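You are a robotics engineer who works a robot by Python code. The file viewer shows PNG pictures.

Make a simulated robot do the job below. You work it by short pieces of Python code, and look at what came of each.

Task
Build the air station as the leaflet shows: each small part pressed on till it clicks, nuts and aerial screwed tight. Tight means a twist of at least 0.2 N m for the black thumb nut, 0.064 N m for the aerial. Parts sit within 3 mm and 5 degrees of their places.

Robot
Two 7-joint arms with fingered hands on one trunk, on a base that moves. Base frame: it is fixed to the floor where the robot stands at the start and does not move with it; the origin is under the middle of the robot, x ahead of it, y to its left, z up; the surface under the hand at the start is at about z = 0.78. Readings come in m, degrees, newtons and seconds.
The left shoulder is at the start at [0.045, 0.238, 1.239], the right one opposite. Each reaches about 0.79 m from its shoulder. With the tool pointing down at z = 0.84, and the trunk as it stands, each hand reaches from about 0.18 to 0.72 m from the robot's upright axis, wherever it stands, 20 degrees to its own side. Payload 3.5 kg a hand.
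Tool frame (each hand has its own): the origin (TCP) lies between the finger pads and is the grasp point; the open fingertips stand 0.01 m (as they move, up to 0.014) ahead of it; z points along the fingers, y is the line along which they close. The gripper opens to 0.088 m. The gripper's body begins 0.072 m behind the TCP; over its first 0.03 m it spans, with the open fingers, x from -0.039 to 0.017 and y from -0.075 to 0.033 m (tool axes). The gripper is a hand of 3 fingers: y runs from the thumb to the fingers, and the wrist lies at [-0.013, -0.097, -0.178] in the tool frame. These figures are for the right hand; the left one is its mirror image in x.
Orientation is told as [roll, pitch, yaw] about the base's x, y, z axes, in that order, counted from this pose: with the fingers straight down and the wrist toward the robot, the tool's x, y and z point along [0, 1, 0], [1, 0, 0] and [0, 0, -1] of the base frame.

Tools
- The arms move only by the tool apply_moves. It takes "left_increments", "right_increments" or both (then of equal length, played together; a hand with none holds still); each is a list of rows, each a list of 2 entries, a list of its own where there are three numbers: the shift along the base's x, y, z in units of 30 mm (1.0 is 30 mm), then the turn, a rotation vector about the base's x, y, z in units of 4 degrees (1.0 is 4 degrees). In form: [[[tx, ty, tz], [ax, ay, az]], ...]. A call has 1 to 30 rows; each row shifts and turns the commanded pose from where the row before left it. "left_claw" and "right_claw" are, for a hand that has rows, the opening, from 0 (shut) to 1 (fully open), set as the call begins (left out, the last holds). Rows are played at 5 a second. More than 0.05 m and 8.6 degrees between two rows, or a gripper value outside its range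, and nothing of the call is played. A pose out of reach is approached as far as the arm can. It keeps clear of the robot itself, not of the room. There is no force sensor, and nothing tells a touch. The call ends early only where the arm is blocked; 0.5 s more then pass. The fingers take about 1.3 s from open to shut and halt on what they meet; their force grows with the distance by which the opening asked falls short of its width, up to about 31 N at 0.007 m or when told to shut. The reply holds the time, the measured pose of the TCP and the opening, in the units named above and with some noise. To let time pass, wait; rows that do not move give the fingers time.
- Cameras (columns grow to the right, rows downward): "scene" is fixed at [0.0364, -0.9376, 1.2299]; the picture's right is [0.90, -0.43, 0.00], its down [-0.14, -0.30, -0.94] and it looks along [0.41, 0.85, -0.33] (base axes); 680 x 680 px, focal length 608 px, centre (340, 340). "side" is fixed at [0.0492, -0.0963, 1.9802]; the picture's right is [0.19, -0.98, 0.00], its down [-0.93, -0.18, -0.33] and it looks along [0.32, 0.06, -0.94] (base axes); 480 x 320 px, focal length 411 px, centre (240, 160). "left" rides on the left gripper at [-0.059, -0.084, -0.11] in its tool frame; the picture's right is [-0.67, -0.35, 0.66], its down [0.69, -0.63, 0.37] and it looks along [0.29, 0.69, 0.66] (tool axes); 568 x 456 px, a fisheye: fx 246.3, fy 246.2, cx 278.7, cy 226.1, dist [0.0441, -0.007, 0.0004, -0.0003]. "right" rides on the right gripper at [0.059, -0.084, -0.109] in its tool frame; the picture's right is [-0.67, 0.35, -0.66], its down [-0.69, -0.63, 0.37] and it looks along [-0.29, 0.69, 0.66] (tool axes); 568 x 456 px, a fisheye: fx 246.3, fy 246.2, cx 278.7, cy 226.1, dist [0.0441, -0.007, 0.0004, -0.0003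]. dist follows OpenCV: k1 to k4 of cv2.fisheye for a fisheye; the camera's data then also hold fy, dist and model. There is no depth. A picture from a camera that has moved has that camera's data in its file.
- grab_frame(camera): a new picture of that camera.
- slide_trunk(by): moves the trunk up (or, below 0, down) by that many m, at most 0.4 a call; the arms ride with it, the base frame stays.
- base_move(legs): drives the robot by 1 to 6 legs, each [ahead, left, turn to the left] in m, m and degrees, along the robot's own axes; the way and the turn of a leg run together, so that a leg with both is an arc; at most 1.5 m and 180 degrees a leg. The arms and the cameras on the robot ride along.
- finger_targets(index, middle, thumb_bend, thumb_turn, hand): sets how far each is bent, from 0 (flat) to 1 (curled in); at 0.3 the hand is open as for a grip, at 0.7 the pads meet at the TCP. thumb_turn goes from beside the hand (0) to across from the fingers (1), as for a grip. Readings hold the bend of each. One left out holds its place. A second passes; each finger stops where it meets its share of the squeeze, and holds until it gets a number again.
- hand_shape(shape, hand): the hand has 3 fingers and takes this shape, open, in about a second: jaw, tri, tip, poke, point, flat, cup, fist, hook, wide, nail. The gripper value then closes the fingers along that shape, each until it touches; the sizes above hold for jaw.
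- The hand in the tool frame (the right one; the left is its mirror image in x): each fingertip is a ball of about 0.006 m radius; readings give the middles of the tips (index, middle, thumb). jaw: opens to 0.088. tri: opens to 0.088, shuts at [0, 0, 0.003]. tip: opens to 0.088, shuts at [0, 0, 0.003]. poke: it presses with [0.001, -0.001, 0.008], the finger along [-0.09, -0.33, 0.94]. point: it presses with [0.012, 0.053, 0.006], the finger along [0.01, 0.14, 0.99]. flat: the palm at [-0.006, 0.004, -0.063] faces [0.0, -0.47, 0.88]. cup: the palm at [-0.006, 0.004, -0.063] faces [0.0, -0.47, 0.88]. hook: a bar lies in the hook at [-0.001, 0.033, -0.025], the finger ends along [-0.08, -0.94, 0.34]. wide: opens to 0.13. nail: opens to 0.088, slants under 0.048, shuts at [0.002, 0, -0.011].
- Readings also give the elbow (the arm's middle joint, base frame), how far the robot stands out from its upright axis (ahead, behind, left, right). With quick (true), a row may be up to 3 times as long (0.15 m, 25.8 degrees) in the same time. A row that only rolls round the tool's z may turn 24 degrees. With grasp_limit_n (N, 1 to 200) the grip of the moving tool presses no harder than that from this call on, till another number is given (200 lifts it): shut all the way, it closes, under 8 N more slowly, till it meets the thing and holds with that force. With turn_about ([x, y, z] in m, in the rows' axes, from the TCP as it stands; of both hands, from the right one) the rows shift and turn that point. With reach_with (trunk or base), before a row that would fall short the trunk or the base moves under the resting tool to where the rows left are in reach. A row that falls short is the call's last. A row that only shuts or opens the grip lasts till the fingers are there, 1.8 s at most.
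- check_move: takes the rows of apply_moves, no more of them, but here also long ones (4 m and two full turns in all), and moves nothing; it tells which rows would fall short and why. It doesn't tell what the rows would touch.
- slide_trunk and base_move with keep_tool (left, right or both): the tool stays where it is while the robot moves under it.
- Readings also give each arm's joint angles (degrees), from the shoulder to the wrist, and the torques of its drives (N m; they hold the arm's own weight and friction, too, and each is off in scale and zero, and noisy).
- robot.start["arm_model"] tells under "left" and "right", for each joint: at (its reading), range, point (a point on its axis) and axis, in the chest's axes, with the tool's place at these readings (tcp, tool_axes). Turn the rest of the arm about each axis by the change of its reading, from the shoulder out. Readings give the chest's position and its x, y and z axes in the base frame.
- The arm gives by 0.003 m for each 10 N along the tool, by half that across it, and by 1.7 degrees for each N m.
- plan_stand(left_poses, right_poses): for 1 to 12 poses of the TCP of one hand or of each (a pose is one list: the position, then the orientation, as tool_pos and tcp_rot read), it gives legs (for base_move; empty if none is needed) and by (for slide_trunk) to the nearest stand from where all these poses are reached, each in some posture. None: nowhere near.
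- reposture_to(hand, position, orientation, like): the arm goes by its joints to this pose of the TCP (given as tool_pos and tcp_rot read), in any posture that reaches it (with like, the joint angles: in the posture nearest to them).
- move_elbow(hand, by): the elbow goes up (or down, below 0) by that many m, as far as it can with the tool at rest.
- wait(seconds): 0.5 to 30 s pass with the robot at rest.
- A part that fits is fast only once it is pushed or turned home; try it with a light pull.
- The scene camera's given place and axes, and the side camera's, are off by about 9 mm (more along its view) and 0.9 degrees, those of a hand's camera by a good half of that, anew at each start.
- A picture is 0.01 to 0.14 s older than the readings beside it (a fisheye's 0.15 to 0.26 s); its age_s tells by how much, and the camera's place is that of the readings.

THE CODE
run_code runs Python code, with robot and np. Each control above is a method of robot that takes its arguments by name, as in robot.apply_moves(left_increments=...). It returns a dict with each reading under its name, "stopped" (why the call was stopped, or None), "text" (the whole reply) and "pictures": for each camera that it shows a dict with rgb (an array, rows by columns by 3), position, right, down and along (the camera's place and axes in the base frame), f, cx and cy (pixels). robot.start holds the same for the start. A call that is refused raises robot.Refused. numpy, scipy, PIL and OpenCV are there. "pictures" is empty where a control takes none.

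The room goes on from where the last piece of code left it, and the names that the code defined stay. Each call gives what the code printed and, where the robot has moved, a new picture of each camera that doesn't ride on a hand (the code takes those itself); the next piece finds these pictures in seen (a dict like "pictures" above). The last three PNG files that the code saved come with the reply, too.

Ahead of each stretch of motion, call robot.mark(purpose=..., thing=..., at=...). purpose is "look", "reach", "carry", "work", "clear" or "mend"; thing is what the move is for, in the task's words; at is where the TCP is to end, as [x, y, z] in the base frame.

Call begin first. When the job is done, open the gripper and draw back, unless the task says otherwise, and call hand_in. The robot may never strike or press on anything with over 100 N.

Request:
begin()

```text
The code runs in /workdir/runs/start0.
time: 0.0
left_tool_pos: [0.499, 0.253, 1.1658]
left_tcp_rot: [0.1, 0.0, -0.1]
left_gripper_width: 0.0878
left_shape: jaw
left_bend: [0.3, 0.3, 0.3, 0.97]
left_fingertips: [[-0.0048, 0.0487, 0.0015], [0.0085, 0.0502, 0.0036], [0.0003, -0.0496, 0.0007]]
left_joint angles: [57.6, 60.2, -21.5, 113.1, 102.0, -123.7, 89.4]
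left_joint torques: [9.01, 5.77, 7.54, -0.11, -0.13, -0.03, -0.1]
left_elbow: [0.2504, 0.4578, 1.1886]
right_tool_pos: [0.3368, -0.4341, 1.1755]
right_tcp_rot: [0.0, 0.0, 0.2]
right_gripper_width: 0.0877
right_shape: jaw
right_bend: [0.3, 0.3, 0.3, 0.97]
right_fingertips: [[0.0051, 0.0494, 0.0024], [-0.0093, 0.0499, 0.0021], [-0.0001, -0.05, 0.0007]]
right_joint angles: [-18.8, 83.0, 51.2, 124.7, 117.9, -101.3, 56.7]
right_joint torques: [2.97, 7.07, 3.97, -0.2, -0.06, 0.29, 0.01]
right_elbow: [0.0028, -0.5414, 1.2167]
trunk travel left (down, up): [-0.307, 0.147]
robot x, y, heading: [0.0001, -0.0024, 0.2]
stands out: [0.563, 0.23, 0.533, 0.605]
chest position: [-0.0098, 0.0004, 1.2325]
chest axes: [[0.9982, 0.0, -0.0606], [0.0, 1.0, 0.0006], [0.0606, -0.0006, 0.9982]]
at 0 s; pictures: scene, side
```

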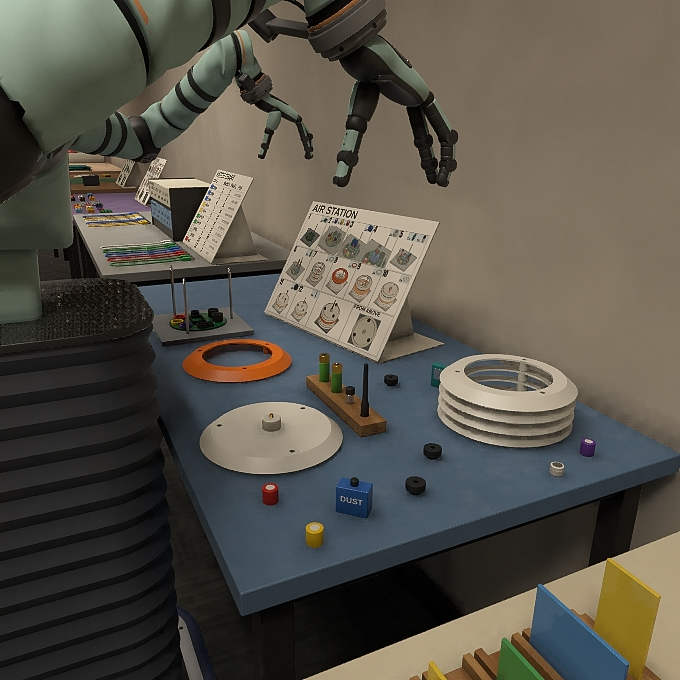

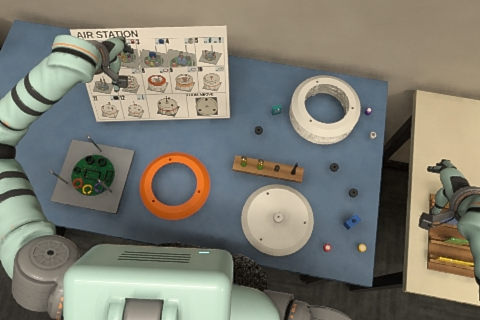

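```python
from PIL import Image
import cv2, json
print(robot.start.keys())
print(robot.start['arm_model'])
P={}
for c in ['scene','side','left','right']:
    r=robot.grab_frame(camera=c)
    P[c]=r['pictures'][c]
    print(c,{k:v for k,v in P[c].items() if k!='rgb'})
def save(a,n,s=1):
    im=Image.fromarray(a)
    if s!=1: im=im.resize((int(im.width*s),int(im.height*s)),Image.LANCZOS)
    im.save(n)
save(P['left']['rgb'],'l.png',2)
save(P['right']['rgb'],'r.png',2)
save(P['scene']['rgb'][190:370,255:450],'s.png',6)
```

```text
dict_keys(['stopped', 'text', 'time', 'left_tool_pos', 'left_tcp_rot', 'left_gripper_width', 'left_shape', 'left_bend', 'left_fingertips', 'left_joint angles', 'left_joint torques', 'left_elbow', 'right_tool_pos', 'right_tcp_rot', 'right_gripper_width', 'right_shape', 'right_bend', 'right_fingertips', 'right_joint angles', 'right_joint torques', 'right_elbow', 'trunk travel left (down, up)', 'robot x, y, heading', 'stands out', 'chest position', 'chest axes', 'pictures', 'arm_model'])
{'left': {'at': [57.56, 60.22, -21.51, 113.08, 102.03, -123.67, 89.37], 'range': [[-66.0, 170.0], [-23.0, 147.0], [-147.0, 147.0], [2.0, 144.0], [-164.0, 164.0], [-164.0, 164.0], [-172.0, 172.0]], 'point': [[0.0379, 0.1737, 0.001], [0.0547, 0.2384, 0.0098], [0.1105, 0.3077, -0.0058], [0.2611, 0.4566, -0.0264], [0.3231, 0.4067, 0.0272], [0.4029, 0.268, 0.1376], [0.4386, 0.2681, 0.0958]], 'axis': [[0.0004, -0.9555, -0.295], [0.5351, -0.249, 0.8073], [-0.6173, -0.7676, 0.1724], [0.3404, -0.4582, -0.8211], [-0.4105, 0.7132, -0.5682], [-0.9832, -0.0099, -0.1824], [-0.6497, -0.0005, 0.7602]], 'slides': [False, False, False, False, False, False, False], 'tcp': [0.5105, 0.2554, -0.0339], 'tool_axes': [[-0.0005, 1.0, 0.0002], [0.9981, 0.0005, 0.0614], [0.0614, 0.0002, -0.9981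]]}, 'right': {'at': [-18.8, 83.02, 51.17, 124.74, 117.9, -101.29, 56.67], 'range': [[-66.0, 170.0], [-23.0, 147.0], [-147.0, 147.0], [2.0, 144.0], [-164.0, 164.0], [-164.0, 164.0], [-172.0, 172.0]], 'point': [[0.0379, -0.1723, 0.0012], [0.0315, -0.2394, 0.0022], [0.0196, -0.3285, -0.0068], [0.0155, -0.5411, -0.0122], [0.0946, -0.5283, 0.0406], [0.2404, -0.4454, 0.1388], [0.2762, -0.4454, 0.097]], 'axis': [[-0.0005, -0.9552, 0.2961], [-0.9472, 0.0954, 0.3063], [-0.1318, -0.9862, -0.1002], [-0.5544, -0.0105, 0.8322], [0.7504, 0.4261, 0.5053], [0.8754, -0.4749, 0.0903], [0.6497, -0.0002, -0.7602]], 'slides': [False, False, False, False, False, False, False], 'tcp': [0.3481, -0.4328, -0.0327], 'tool_axes': [[-0.0009, 1.0, -0.001], [0.9981, 0.001, 0.0614], [0.0614, -0.001, -0.9981]]}}
scene {'position': array([ 0.0364, -0.9376,  1.2299]), 'right': array([ 0.9017, -0.4323,  0.    ]), 'down': array([-0.1426, -0.2975, -0.944 ]), 'along': array([ 0.4081,  0.8512, -0.3299]), 'f': 607.6, 'cx': 340.0, 'cy': 340.0, 'age_s': 0.02}
side {'position': array([ 0.0492, -0.0963,  1.9802]), 'right': array([ 0.1867, -0.9824,  0.    ]), 'down': array([-0.9278, -0.1763, -0.3287]), 'along': array([ 0.323 ,  0.0614, -0.9444]), 'f': 410.6, 'cx': 240.0, 'cy': 160.0, 'age_s': 0.039}
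left {'position': array([0.4143, 0.1941, 1.2744]), 'right': array([-0.3483, -0.6691, -0.6564]), 'down': array([-0.6298,  0.6857, -0.3648]), 'along': array([ 0.6943,  0.2863, -0.6603]), 'f': 246.3, 'cx': 278.7, 'cy': 226.1, 'fy': 246.2, 'dist': array([ 0.0441, -0.007 ,  0.0004, -0.0003]), 'model': 'fisheye', 'age_s': 0.186}
right {'position': array([ 0.2528, -0.3758,  1.2865]), 'right': array([ 0.3497, -0.67  ,  0.655 ]), 'down': array([-0.629 , -0.686 , -0.3658]), 'along': array([ 0.6943, -0.284 , -0.6612]), 'f': 246.3, 'cx': 278.7, 'cy': 226.1, 'fy': 246.2, 'dist': array([ 0.0441, -0.007 ,  0.0004, -0.0003]), 'model': 'fisheye', 'age_s': 0.184}
at 0 s; pictures: l.png, r.png, s.png
```

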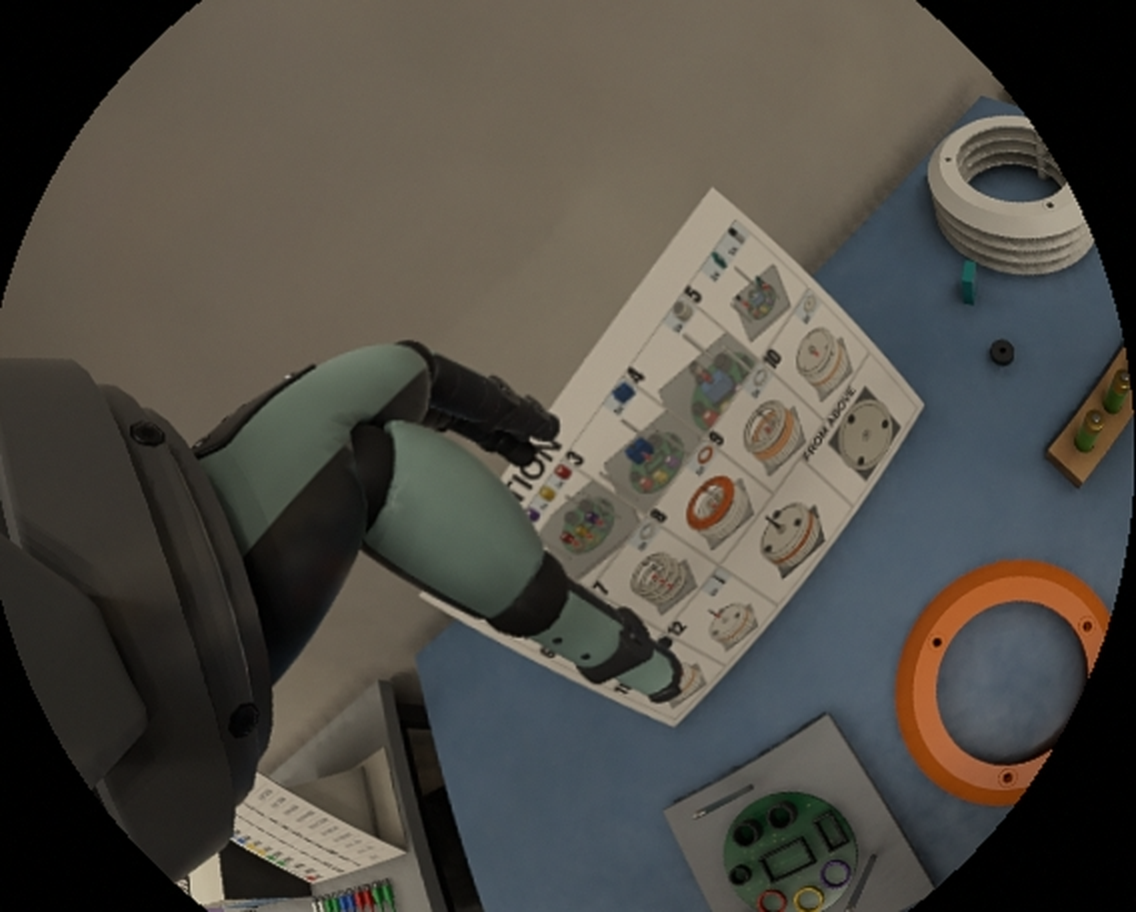

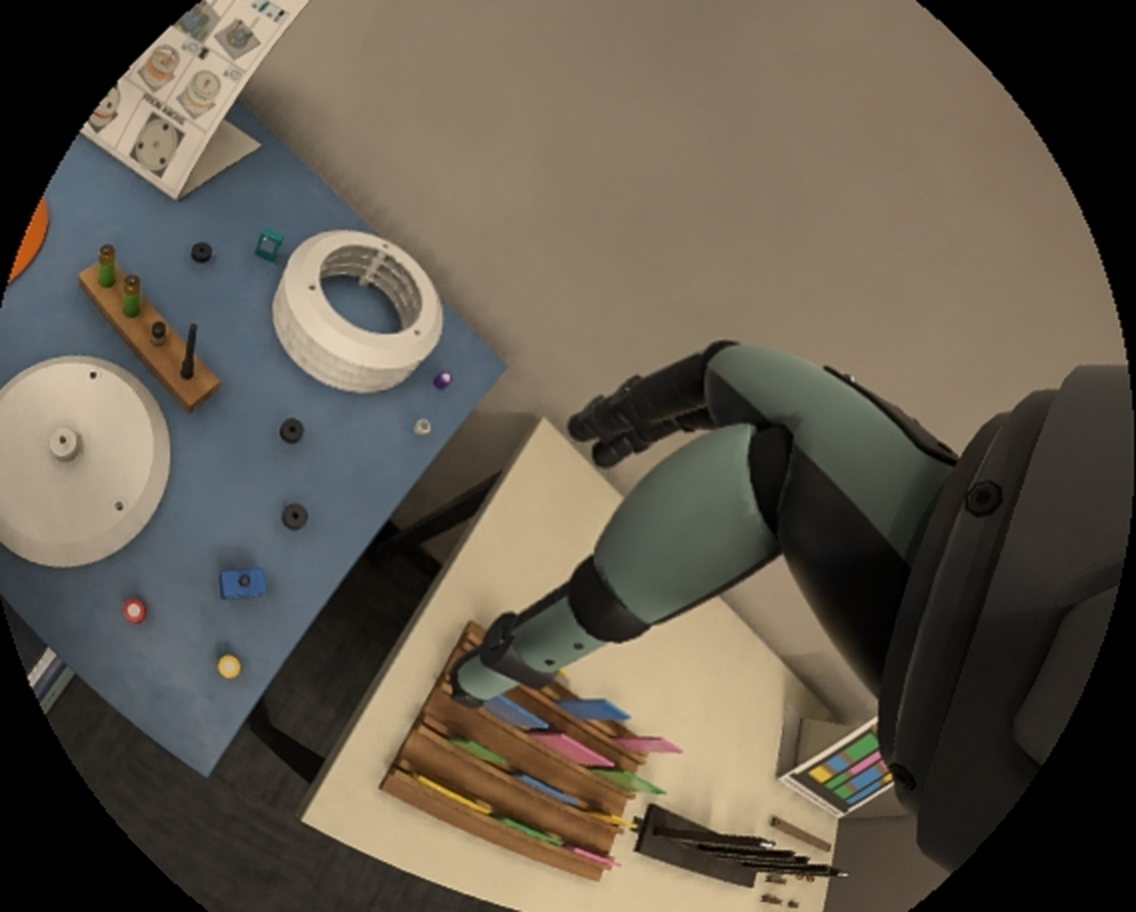

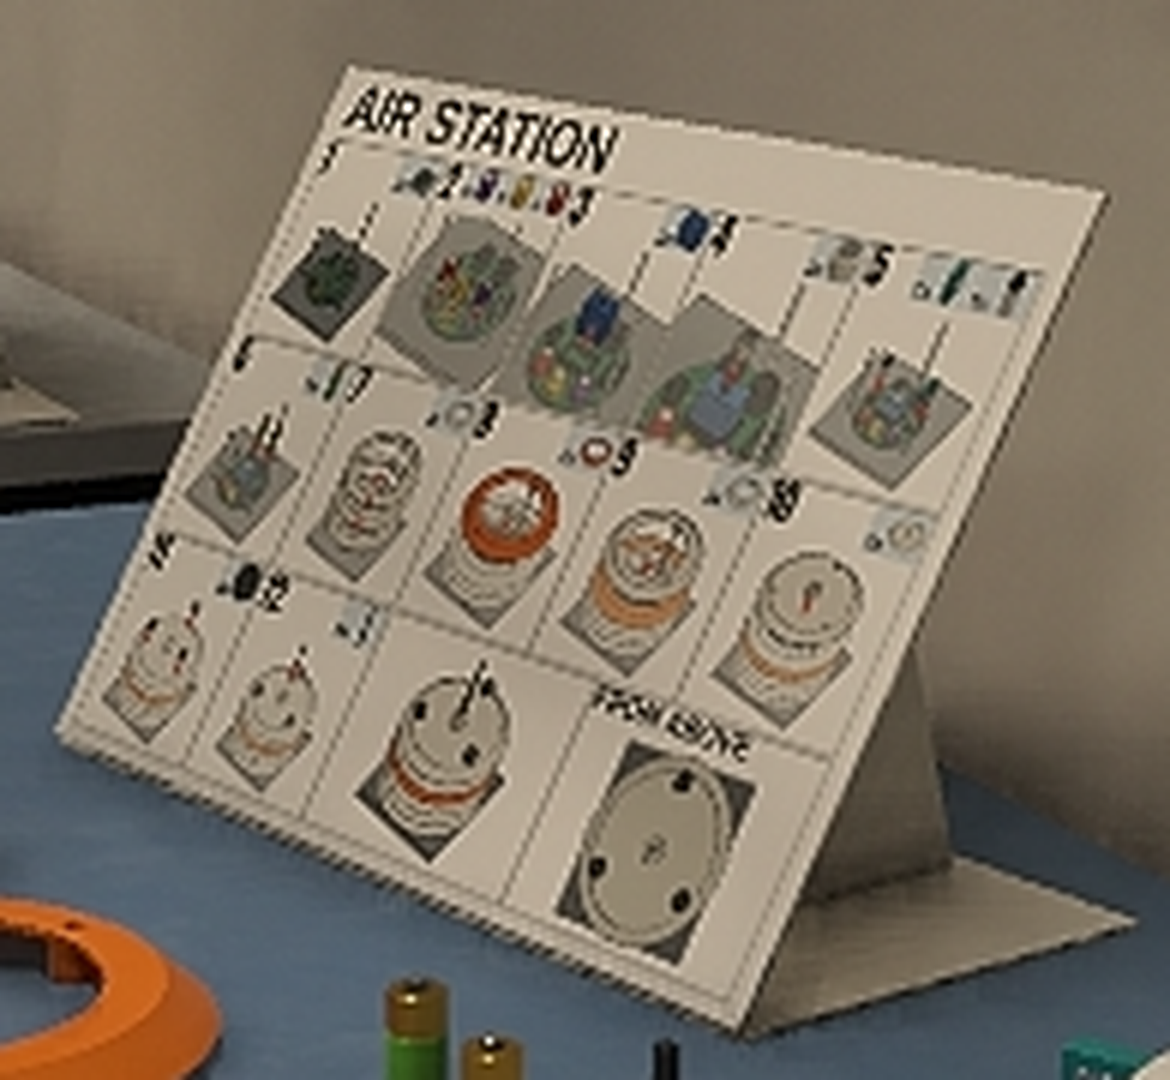

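```python
def grab(c,n=1):
    ps=[robot.grab_frame(camera=c)['pictures'][c] for i in range(n)]
    p=dict(ps[-1])
    p['rgb']=np.mean([q['rgb'].astype(float) for q in ps],0).round().astype(np.uint8)
    for k in ['position','right','down','along']:
        p[k]=np.mean([q[k] for q in ps],0)
    return p
for c in ['scene','side','left','right']:
    P[c]=grab(c,6)
P0=dict(P)
def crop(p,x0,y0,x1,y1,n,s=None,g=1.0):
    a=p['rgb'] if isinstance(p,dict) else p
    a=a[y0:y1,x0:x1]
    if g!=1: a=(255*(a/255.)**g).astype(np.uint8)
    if s is None: s=max(1,int(1200/max(a.shape[:2])))
    save(a,n,s); print(n,'origin',x0,y0,'scale',s)
crop(P['scene'],140,250,420,480,'a.png',5)
crop(P['scene'],230,330,620,560,'b.png',4)
crop(P['side'],30,10,400,280,'c.png',4)
```

```text
a.png origin 140 250 scale 5
b.png origin 230 330 scale 4
c.png origin 30 10 scale 4
at 0 s; pictures: a.png, b.png, c.png
```

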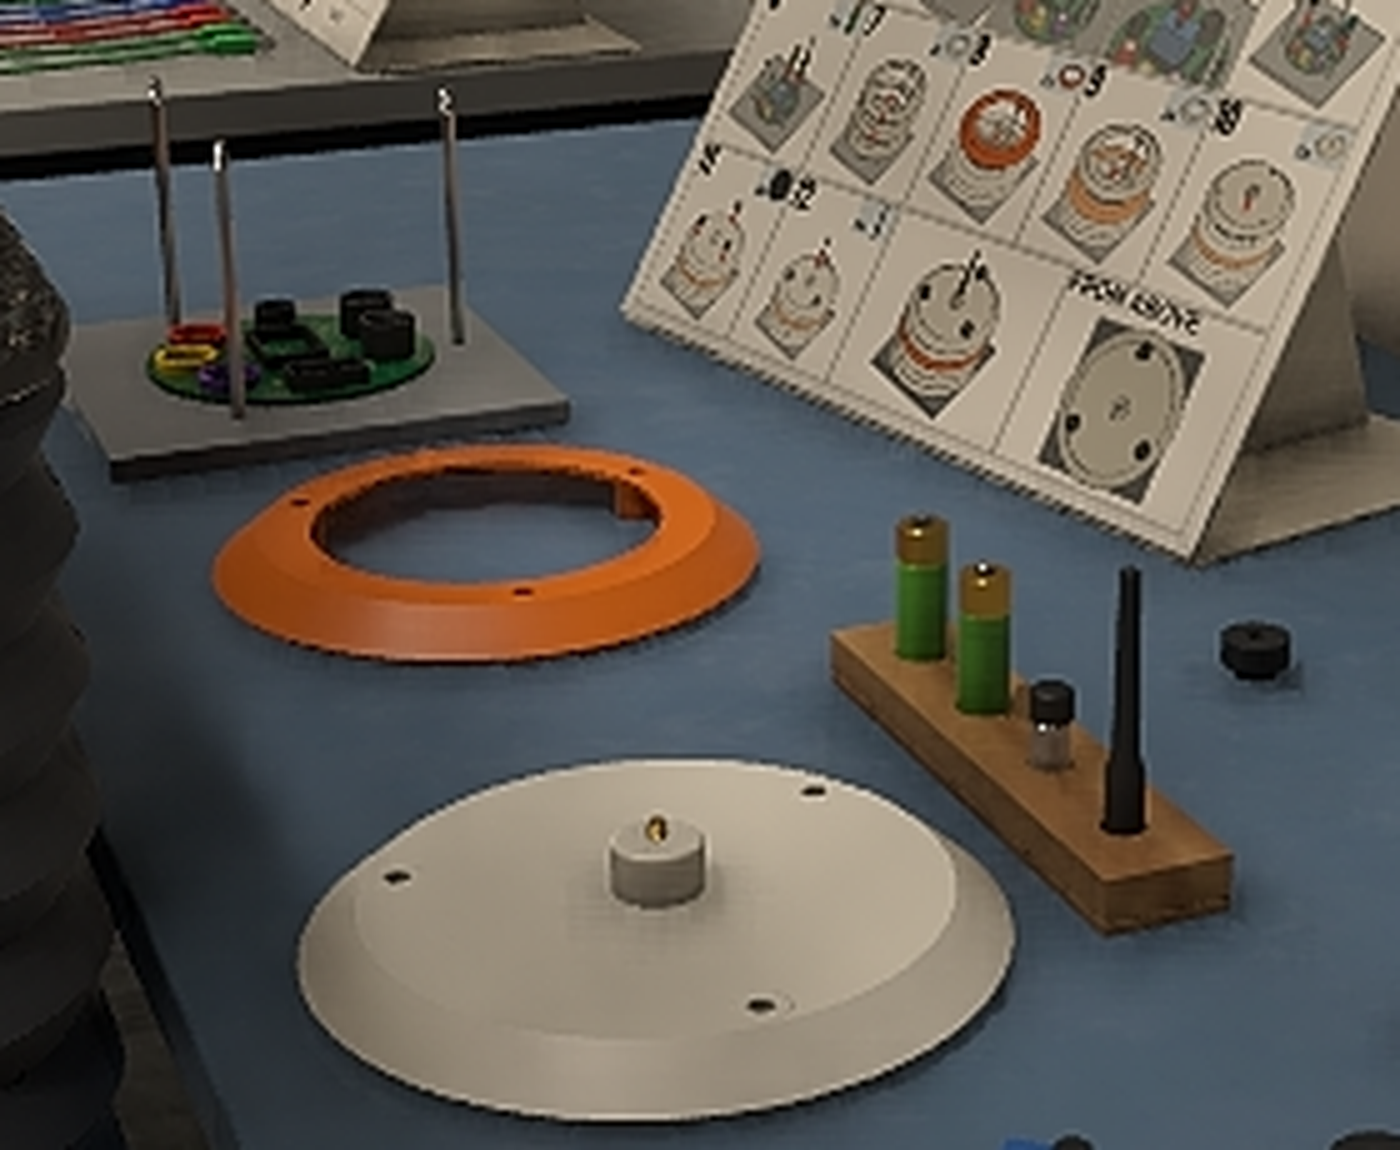

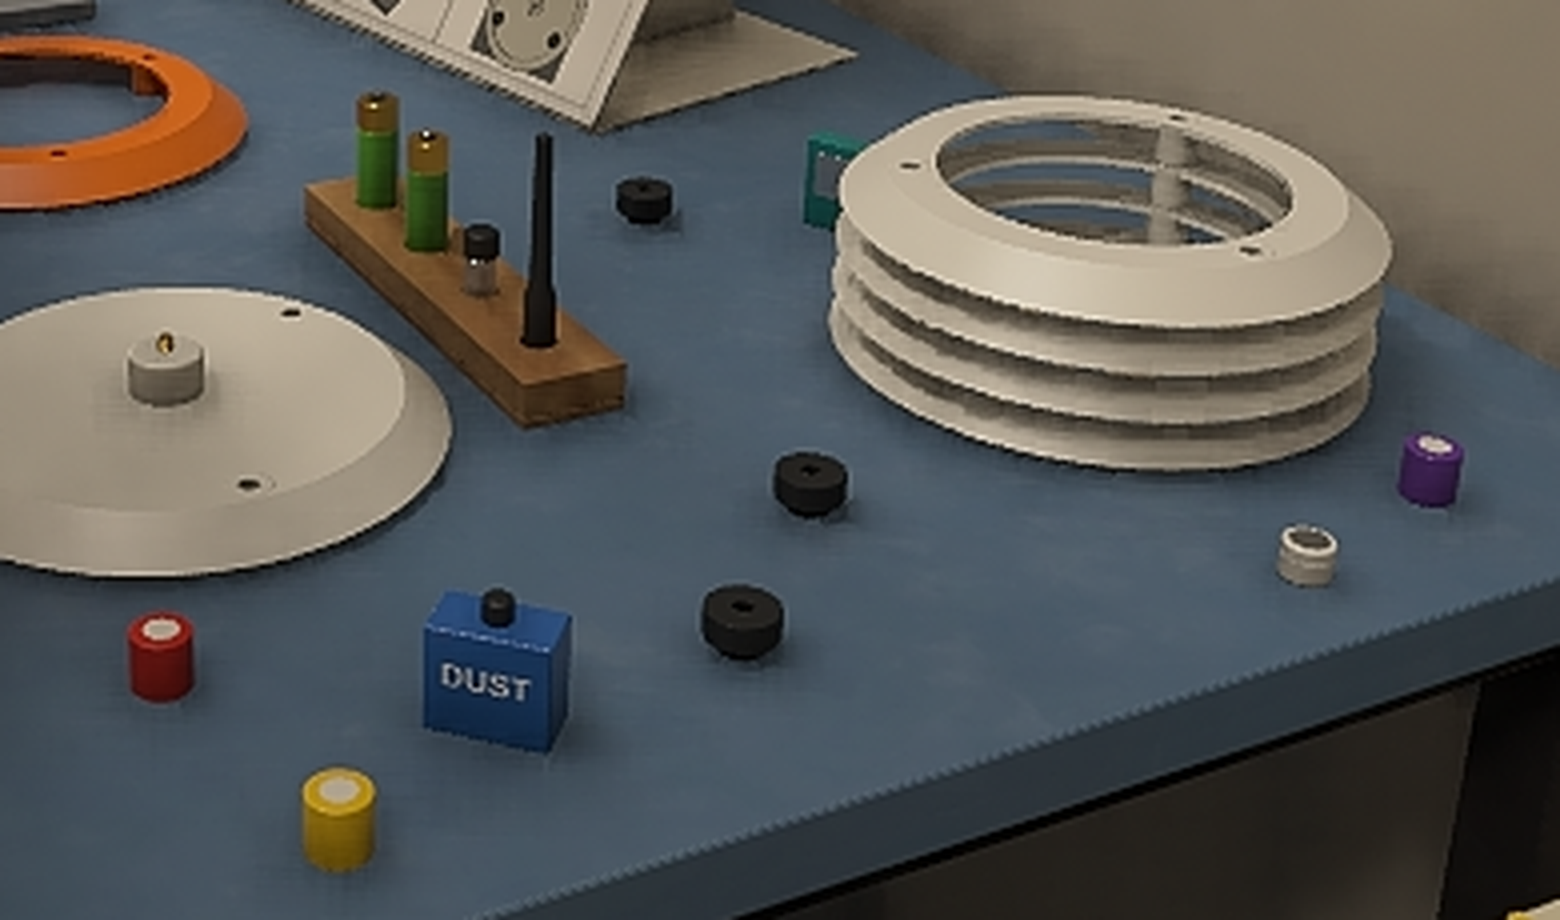

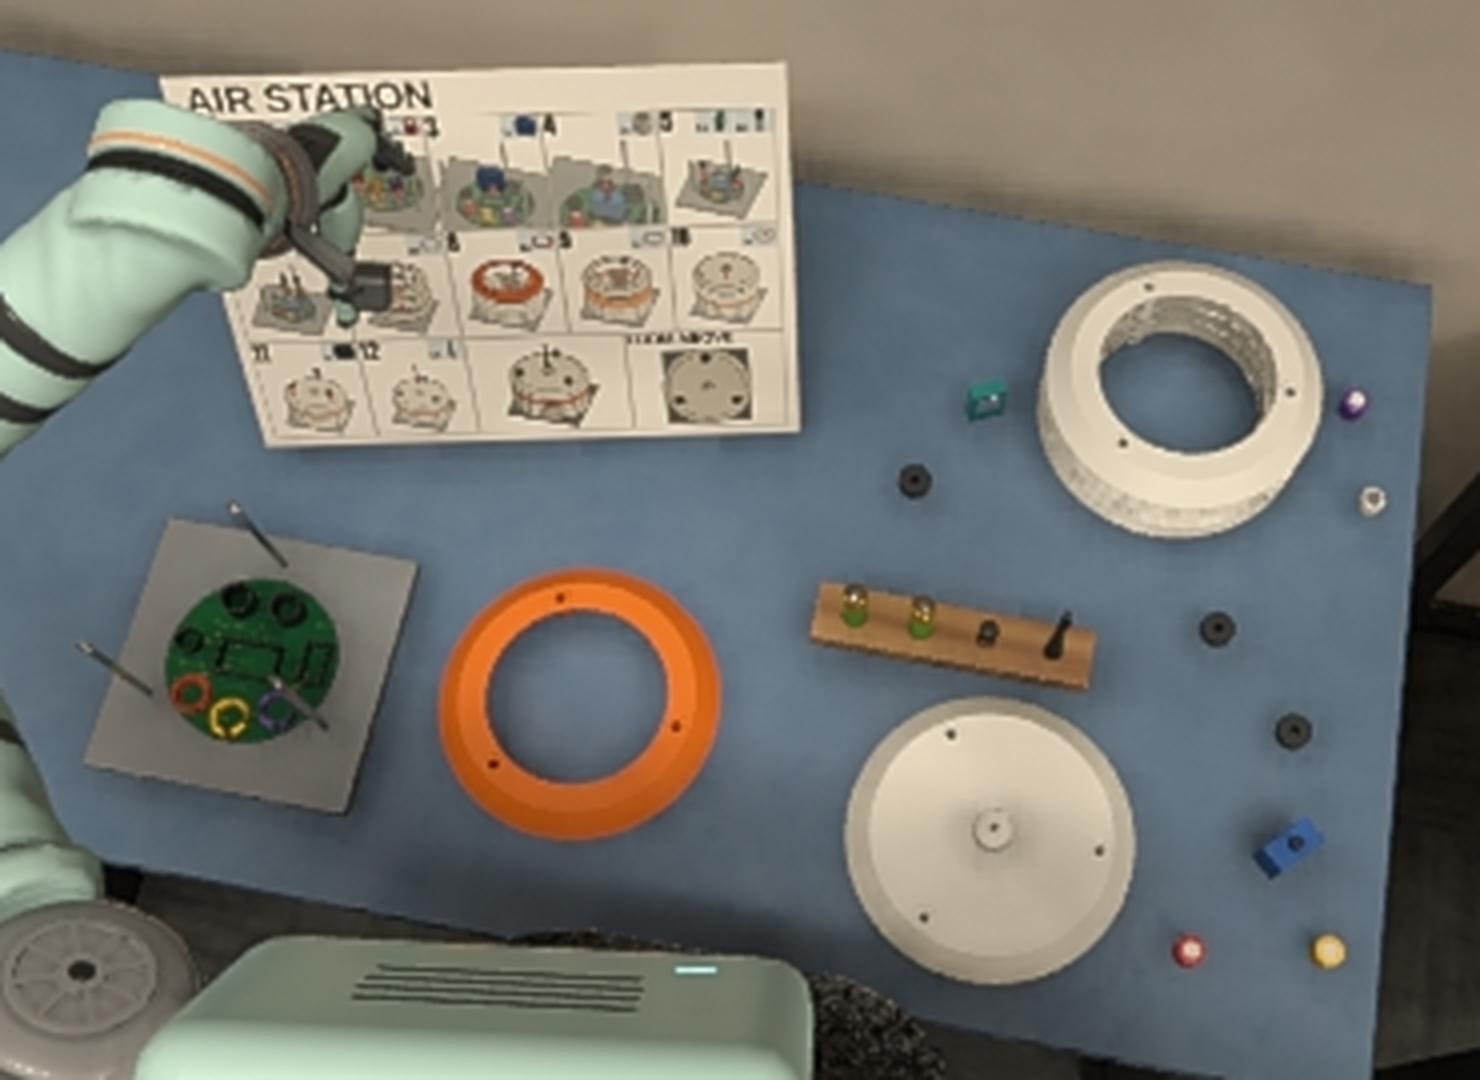

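```python
from scipy.spatial.transform import Rotation as Rot
from scipy.optimize import least_squares
np.set_printoptions(precision=4,suppress=True,linewidth=150)
def camR(p):
    M=np.stack([p['right'],p['down'],p['along']],1)
    U,S,Vt=np.linalg.svd(M); return U@Vt
def ray(p,u,v):
    if p.get('model')=='fisheye':
        x=(u-p['cx'])/p['f']; y=(v-p['cy'])/p['fy']; rd=np.hypot(x,y); k=p['dist']; th=rd
        for i in range(10):
            th=rd/(1+k[0]*th**2+k[1]*th**4+k[2]*th**6+k[3]*th**8)
        d=np.array([np.sin(th)*x/max(rd,1e-9),np.sin(th)*y/max(rd,1e-9),np.cos(th)])
    else:
        d=np.array([(u-p['cx'])/p['f'],(v-p['cy'])/p['f'],1.]); d/=np.linalg.norm(d)
    return camR(p)@d
def proj(p,X):
    X=np.asarray(X,float); q=(X-p['position'])@camR(p)
    if p.get('model')=='fisheye':
        r=np.hypot(q[...,0],q[...,1]); th=np.arctan2(r,q[...,2]); k=p['dist']
        rd=th*(1+k[0]*th**2+k[1]*th**4+k[2]*th**6+k[3]*th**8); s=rd/np.maximum(r,1e-9)
        return np.stack([p['cx']+p['f']*q[...,0]*s,p['cy']+p['fy']*q[...,1]*s],-1)
    return np.stack([p['cx']+p['f']*q[...,0]/q[...,2],p['cy']+p['f']*q[...,1]/q[...,2]],-1)
def onz(p,u,v,z):
    d=ray(p,u,v); return p['position']+d*(z-p['position'][2])/d[2]
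def tri(obs):
    A=np.zeros((3,3));b=np.zeros(3)
    for p,u,v in obs:
        d=ray(p,u,v); M=np.eye(3)-np.outer(d,d); A+=M; b+=M@p['position']
    X=np.linalg.solve(A,b); return X,[proj(p,X)-np.array([u,v]) for p,u,v in obs]
def virt(p,target,fov_w,n=900,up=None,name=None,g=1.0):
    # virtual pinhole view toward target, fov_w metres wide at target
    target=np.array(target,float); a=target-p['position']; D=np.linalg.norm(a); a/=D
    up=np.array([0,0,1.]) if up is None else np.array(up,float)
    r=np.cross(a,up); r/=np.linalg.norm(r); d=np.cross(a,r)
    f=n*D/fov_w
    uu,vv=np.meshgrid(np.arange(n),np.arange(n))
    X=p['position']+a+((uu-n/2)/f)[...,None]*r+((vv-n/2)/f)[...,None]*d
    m=proj(p,X).astype(np.float32)
    im=cv2.remap(p['rgb'],m[...,0],m[...,1],cv2.INTER_CUBIC)
    if g!=1: im=(255*(im/255.)**g).astype(np.uint8)
    q=dict(position=p['position'],right=r,down=d,along=a,f=f,cx=n/2,cy=n/2,rgb=im)
    if name: save(im,name)
    return q
def plane(p,o,ex,ey,w,h,ppm,name=None,g=1.0):
    uu,vv=np.meshgrid(np.arange(int(w*ppm)),np.arange(int(h*ppm)))
    X=np.array(o)+(uu/ppm)[...,None]*np.array(ex)+(vv/ppm)[...,None]*np.array(ey)
    m=proj(p,X).astype(np.float32)
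    im=cv2.remap(p['rgb'],m[...,0],m[...,1],cv2.INTER_CUBIC)
    if g!=1: im=(255*(im/255.)**g).astype(np.uint8)
    if name: save(im,name)
    return im
S,D,L,R=P['scene'],P['side'],P['left'],P['right']
def sc(x,y,o,s): return (o[0]+(x+.5)/s-.5,o[1]+(y+.5)/s-.5)
for nm,a,b in [('TL',sc(348,68,(255,190),6),sc(160,78,(30,10),4)),('TR',sc(1105,192,(255,190),6),sc(785,62,(30,10),4)),('BR',sc(742,1035,(255,190),6),sc(800,430,(30,10),4)),('BL',sc(55,738,(255,190),6),sc(267,447,(30,10),4))]:
    print(nm,tri([(S,*a),(D,*b)]))
virt(L,[0.55,0.13,0.87],0.42,1400,name='a.png',g=0.8)
crop(L,320,345,480,456,'b.png',8,g=0.7)
```

```text
TL (array([0.642 , 0.4805, 1.0584]), [array([ 0.4803, -0.1933]), array([-0.219 ,  0.4305])])
TR (array([0.7377, 0.0731, 1.0539]), [array([-0.1798,  0.0938]), array([ 0.0823, -0.1249])])
BR (array([0.5903, 0.0405, 0.792 ]), [array([ 0.4182, -0.163 ]), array([-0.136,  0.245])])
BL (array([0.4939, 0.4504, 0.7963]), [array([ 0.8695, -0.2673]), array([-0.3006,  0.6481])])
b.png origin 320 345 scale 8
at 0 s; pictures: a.png, b.png
```

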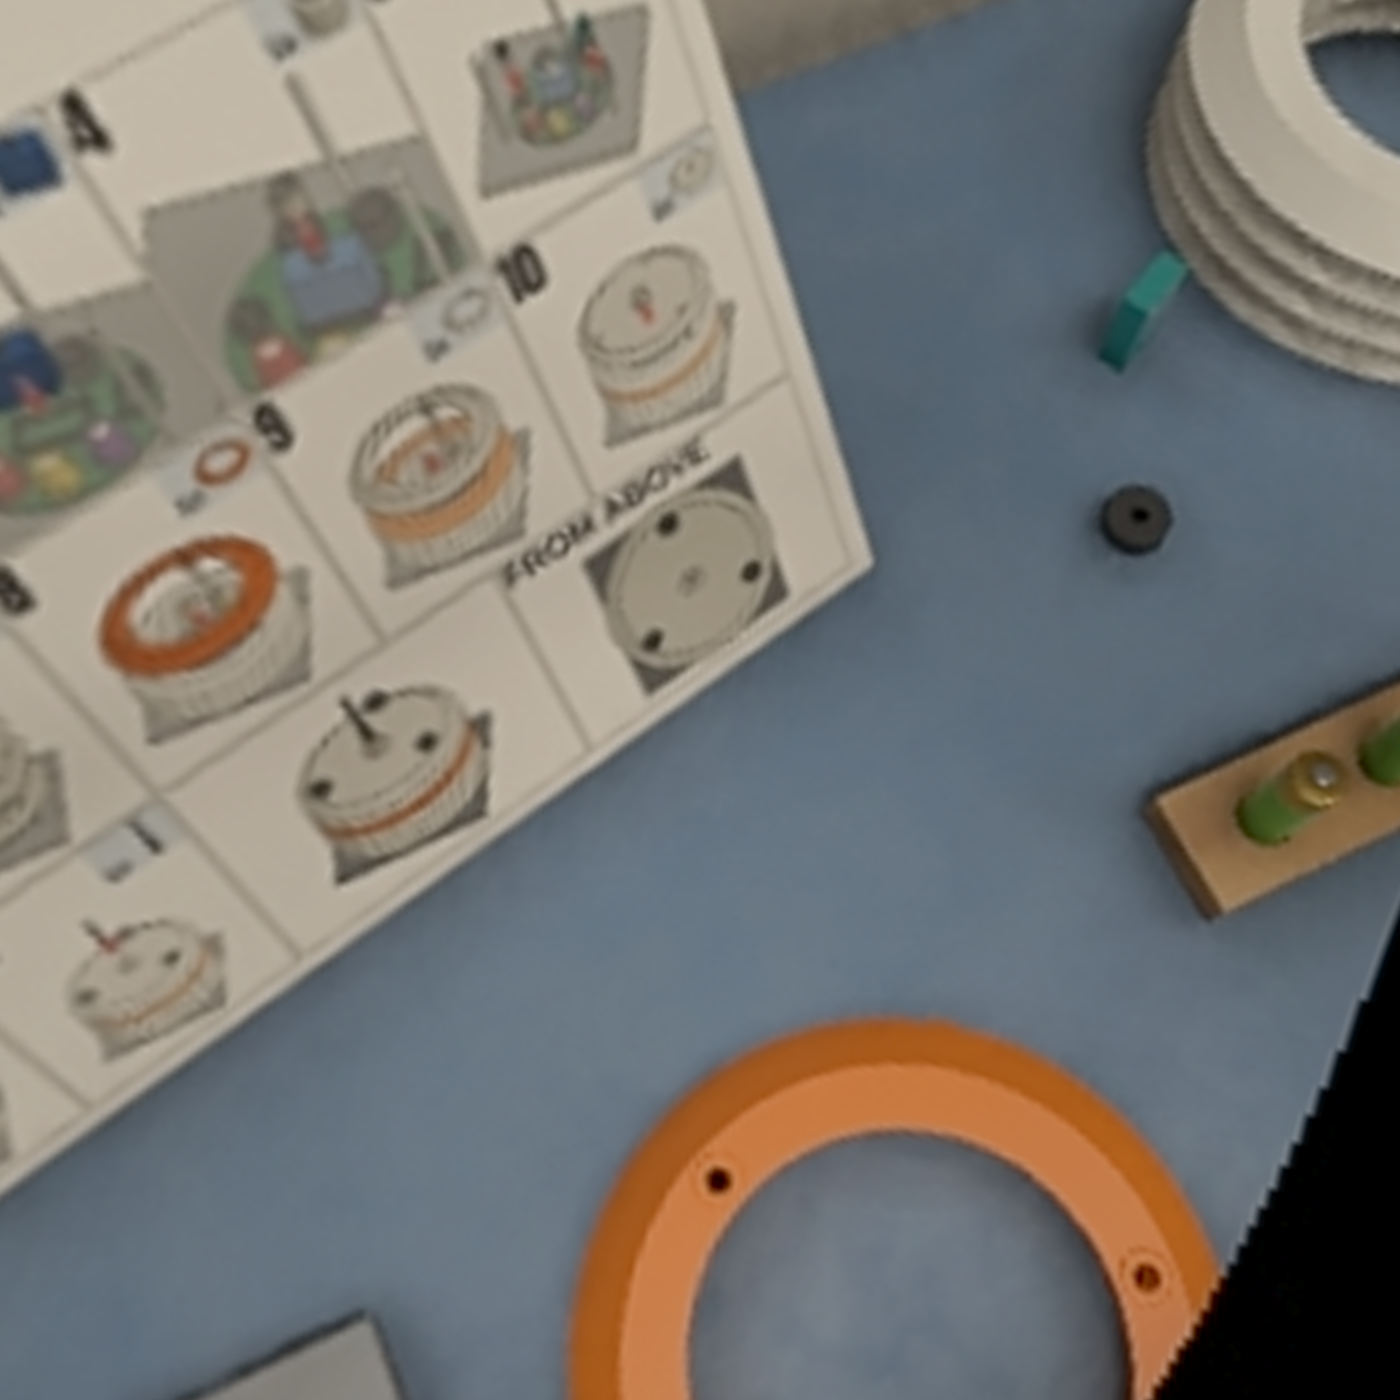

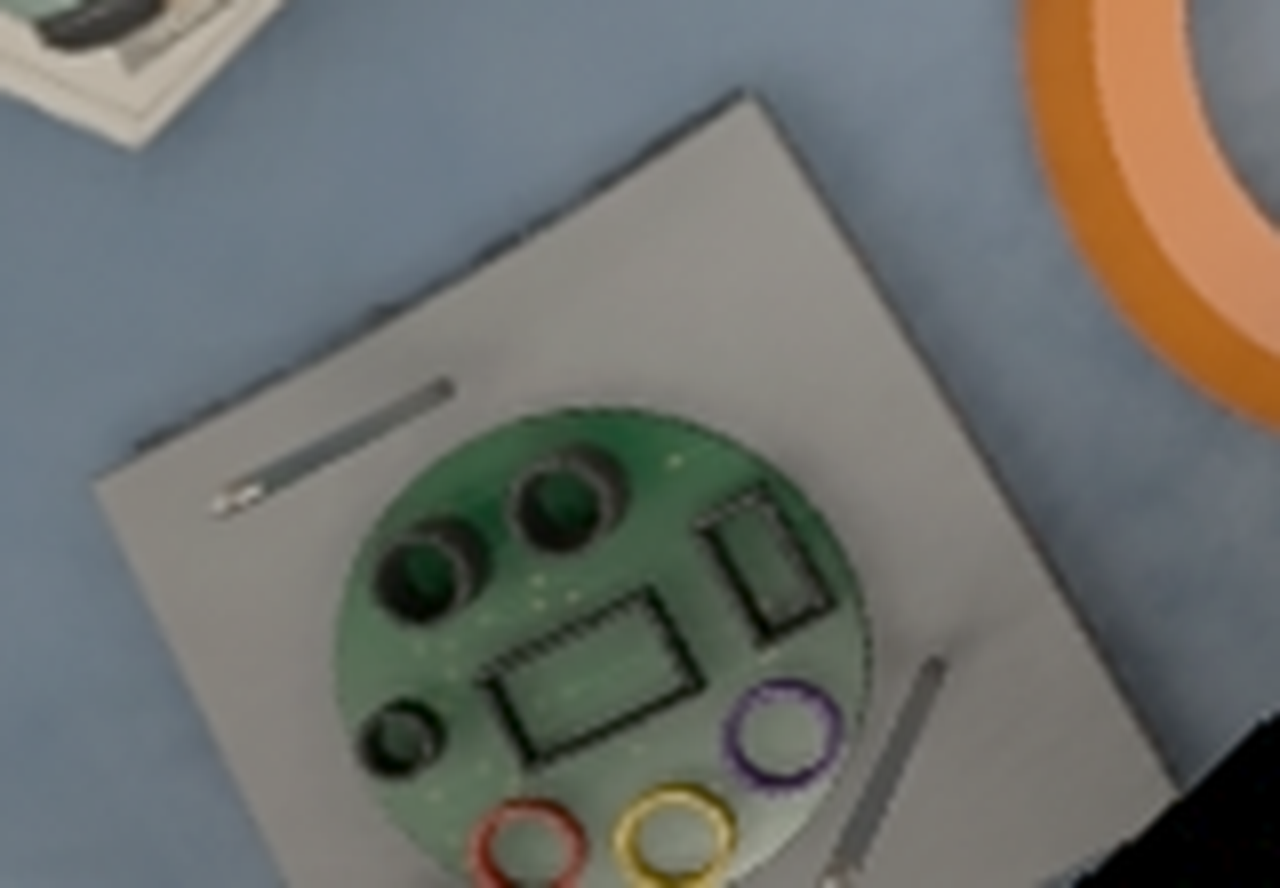

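```python
TL=np.array([0.642 , 0.4805, 1.0584]);TR=np.array([0.7377, 0.0731, 1.0539]);BL=np.array([0.4939, 0.4504, 0.7963])
ex=(TR-TL)/np.linalg.norm(TR-TL); ey=(BL-TL)/np.linalg.norm(BL-TL)
LF=(TL-0.02*ex-0.02*ey,ex,ey)
plane(L,*LF,0.46,0.34,3400,'a.png',0.8)
plane(S,*LF,0.46,0.34,3400,'b.png',0.8)
plane(D,*LF,0.46,0.34,3400,'c.png',1.0);
```

```text
at 0 s; pictures: a.png, b.png, c.png
```

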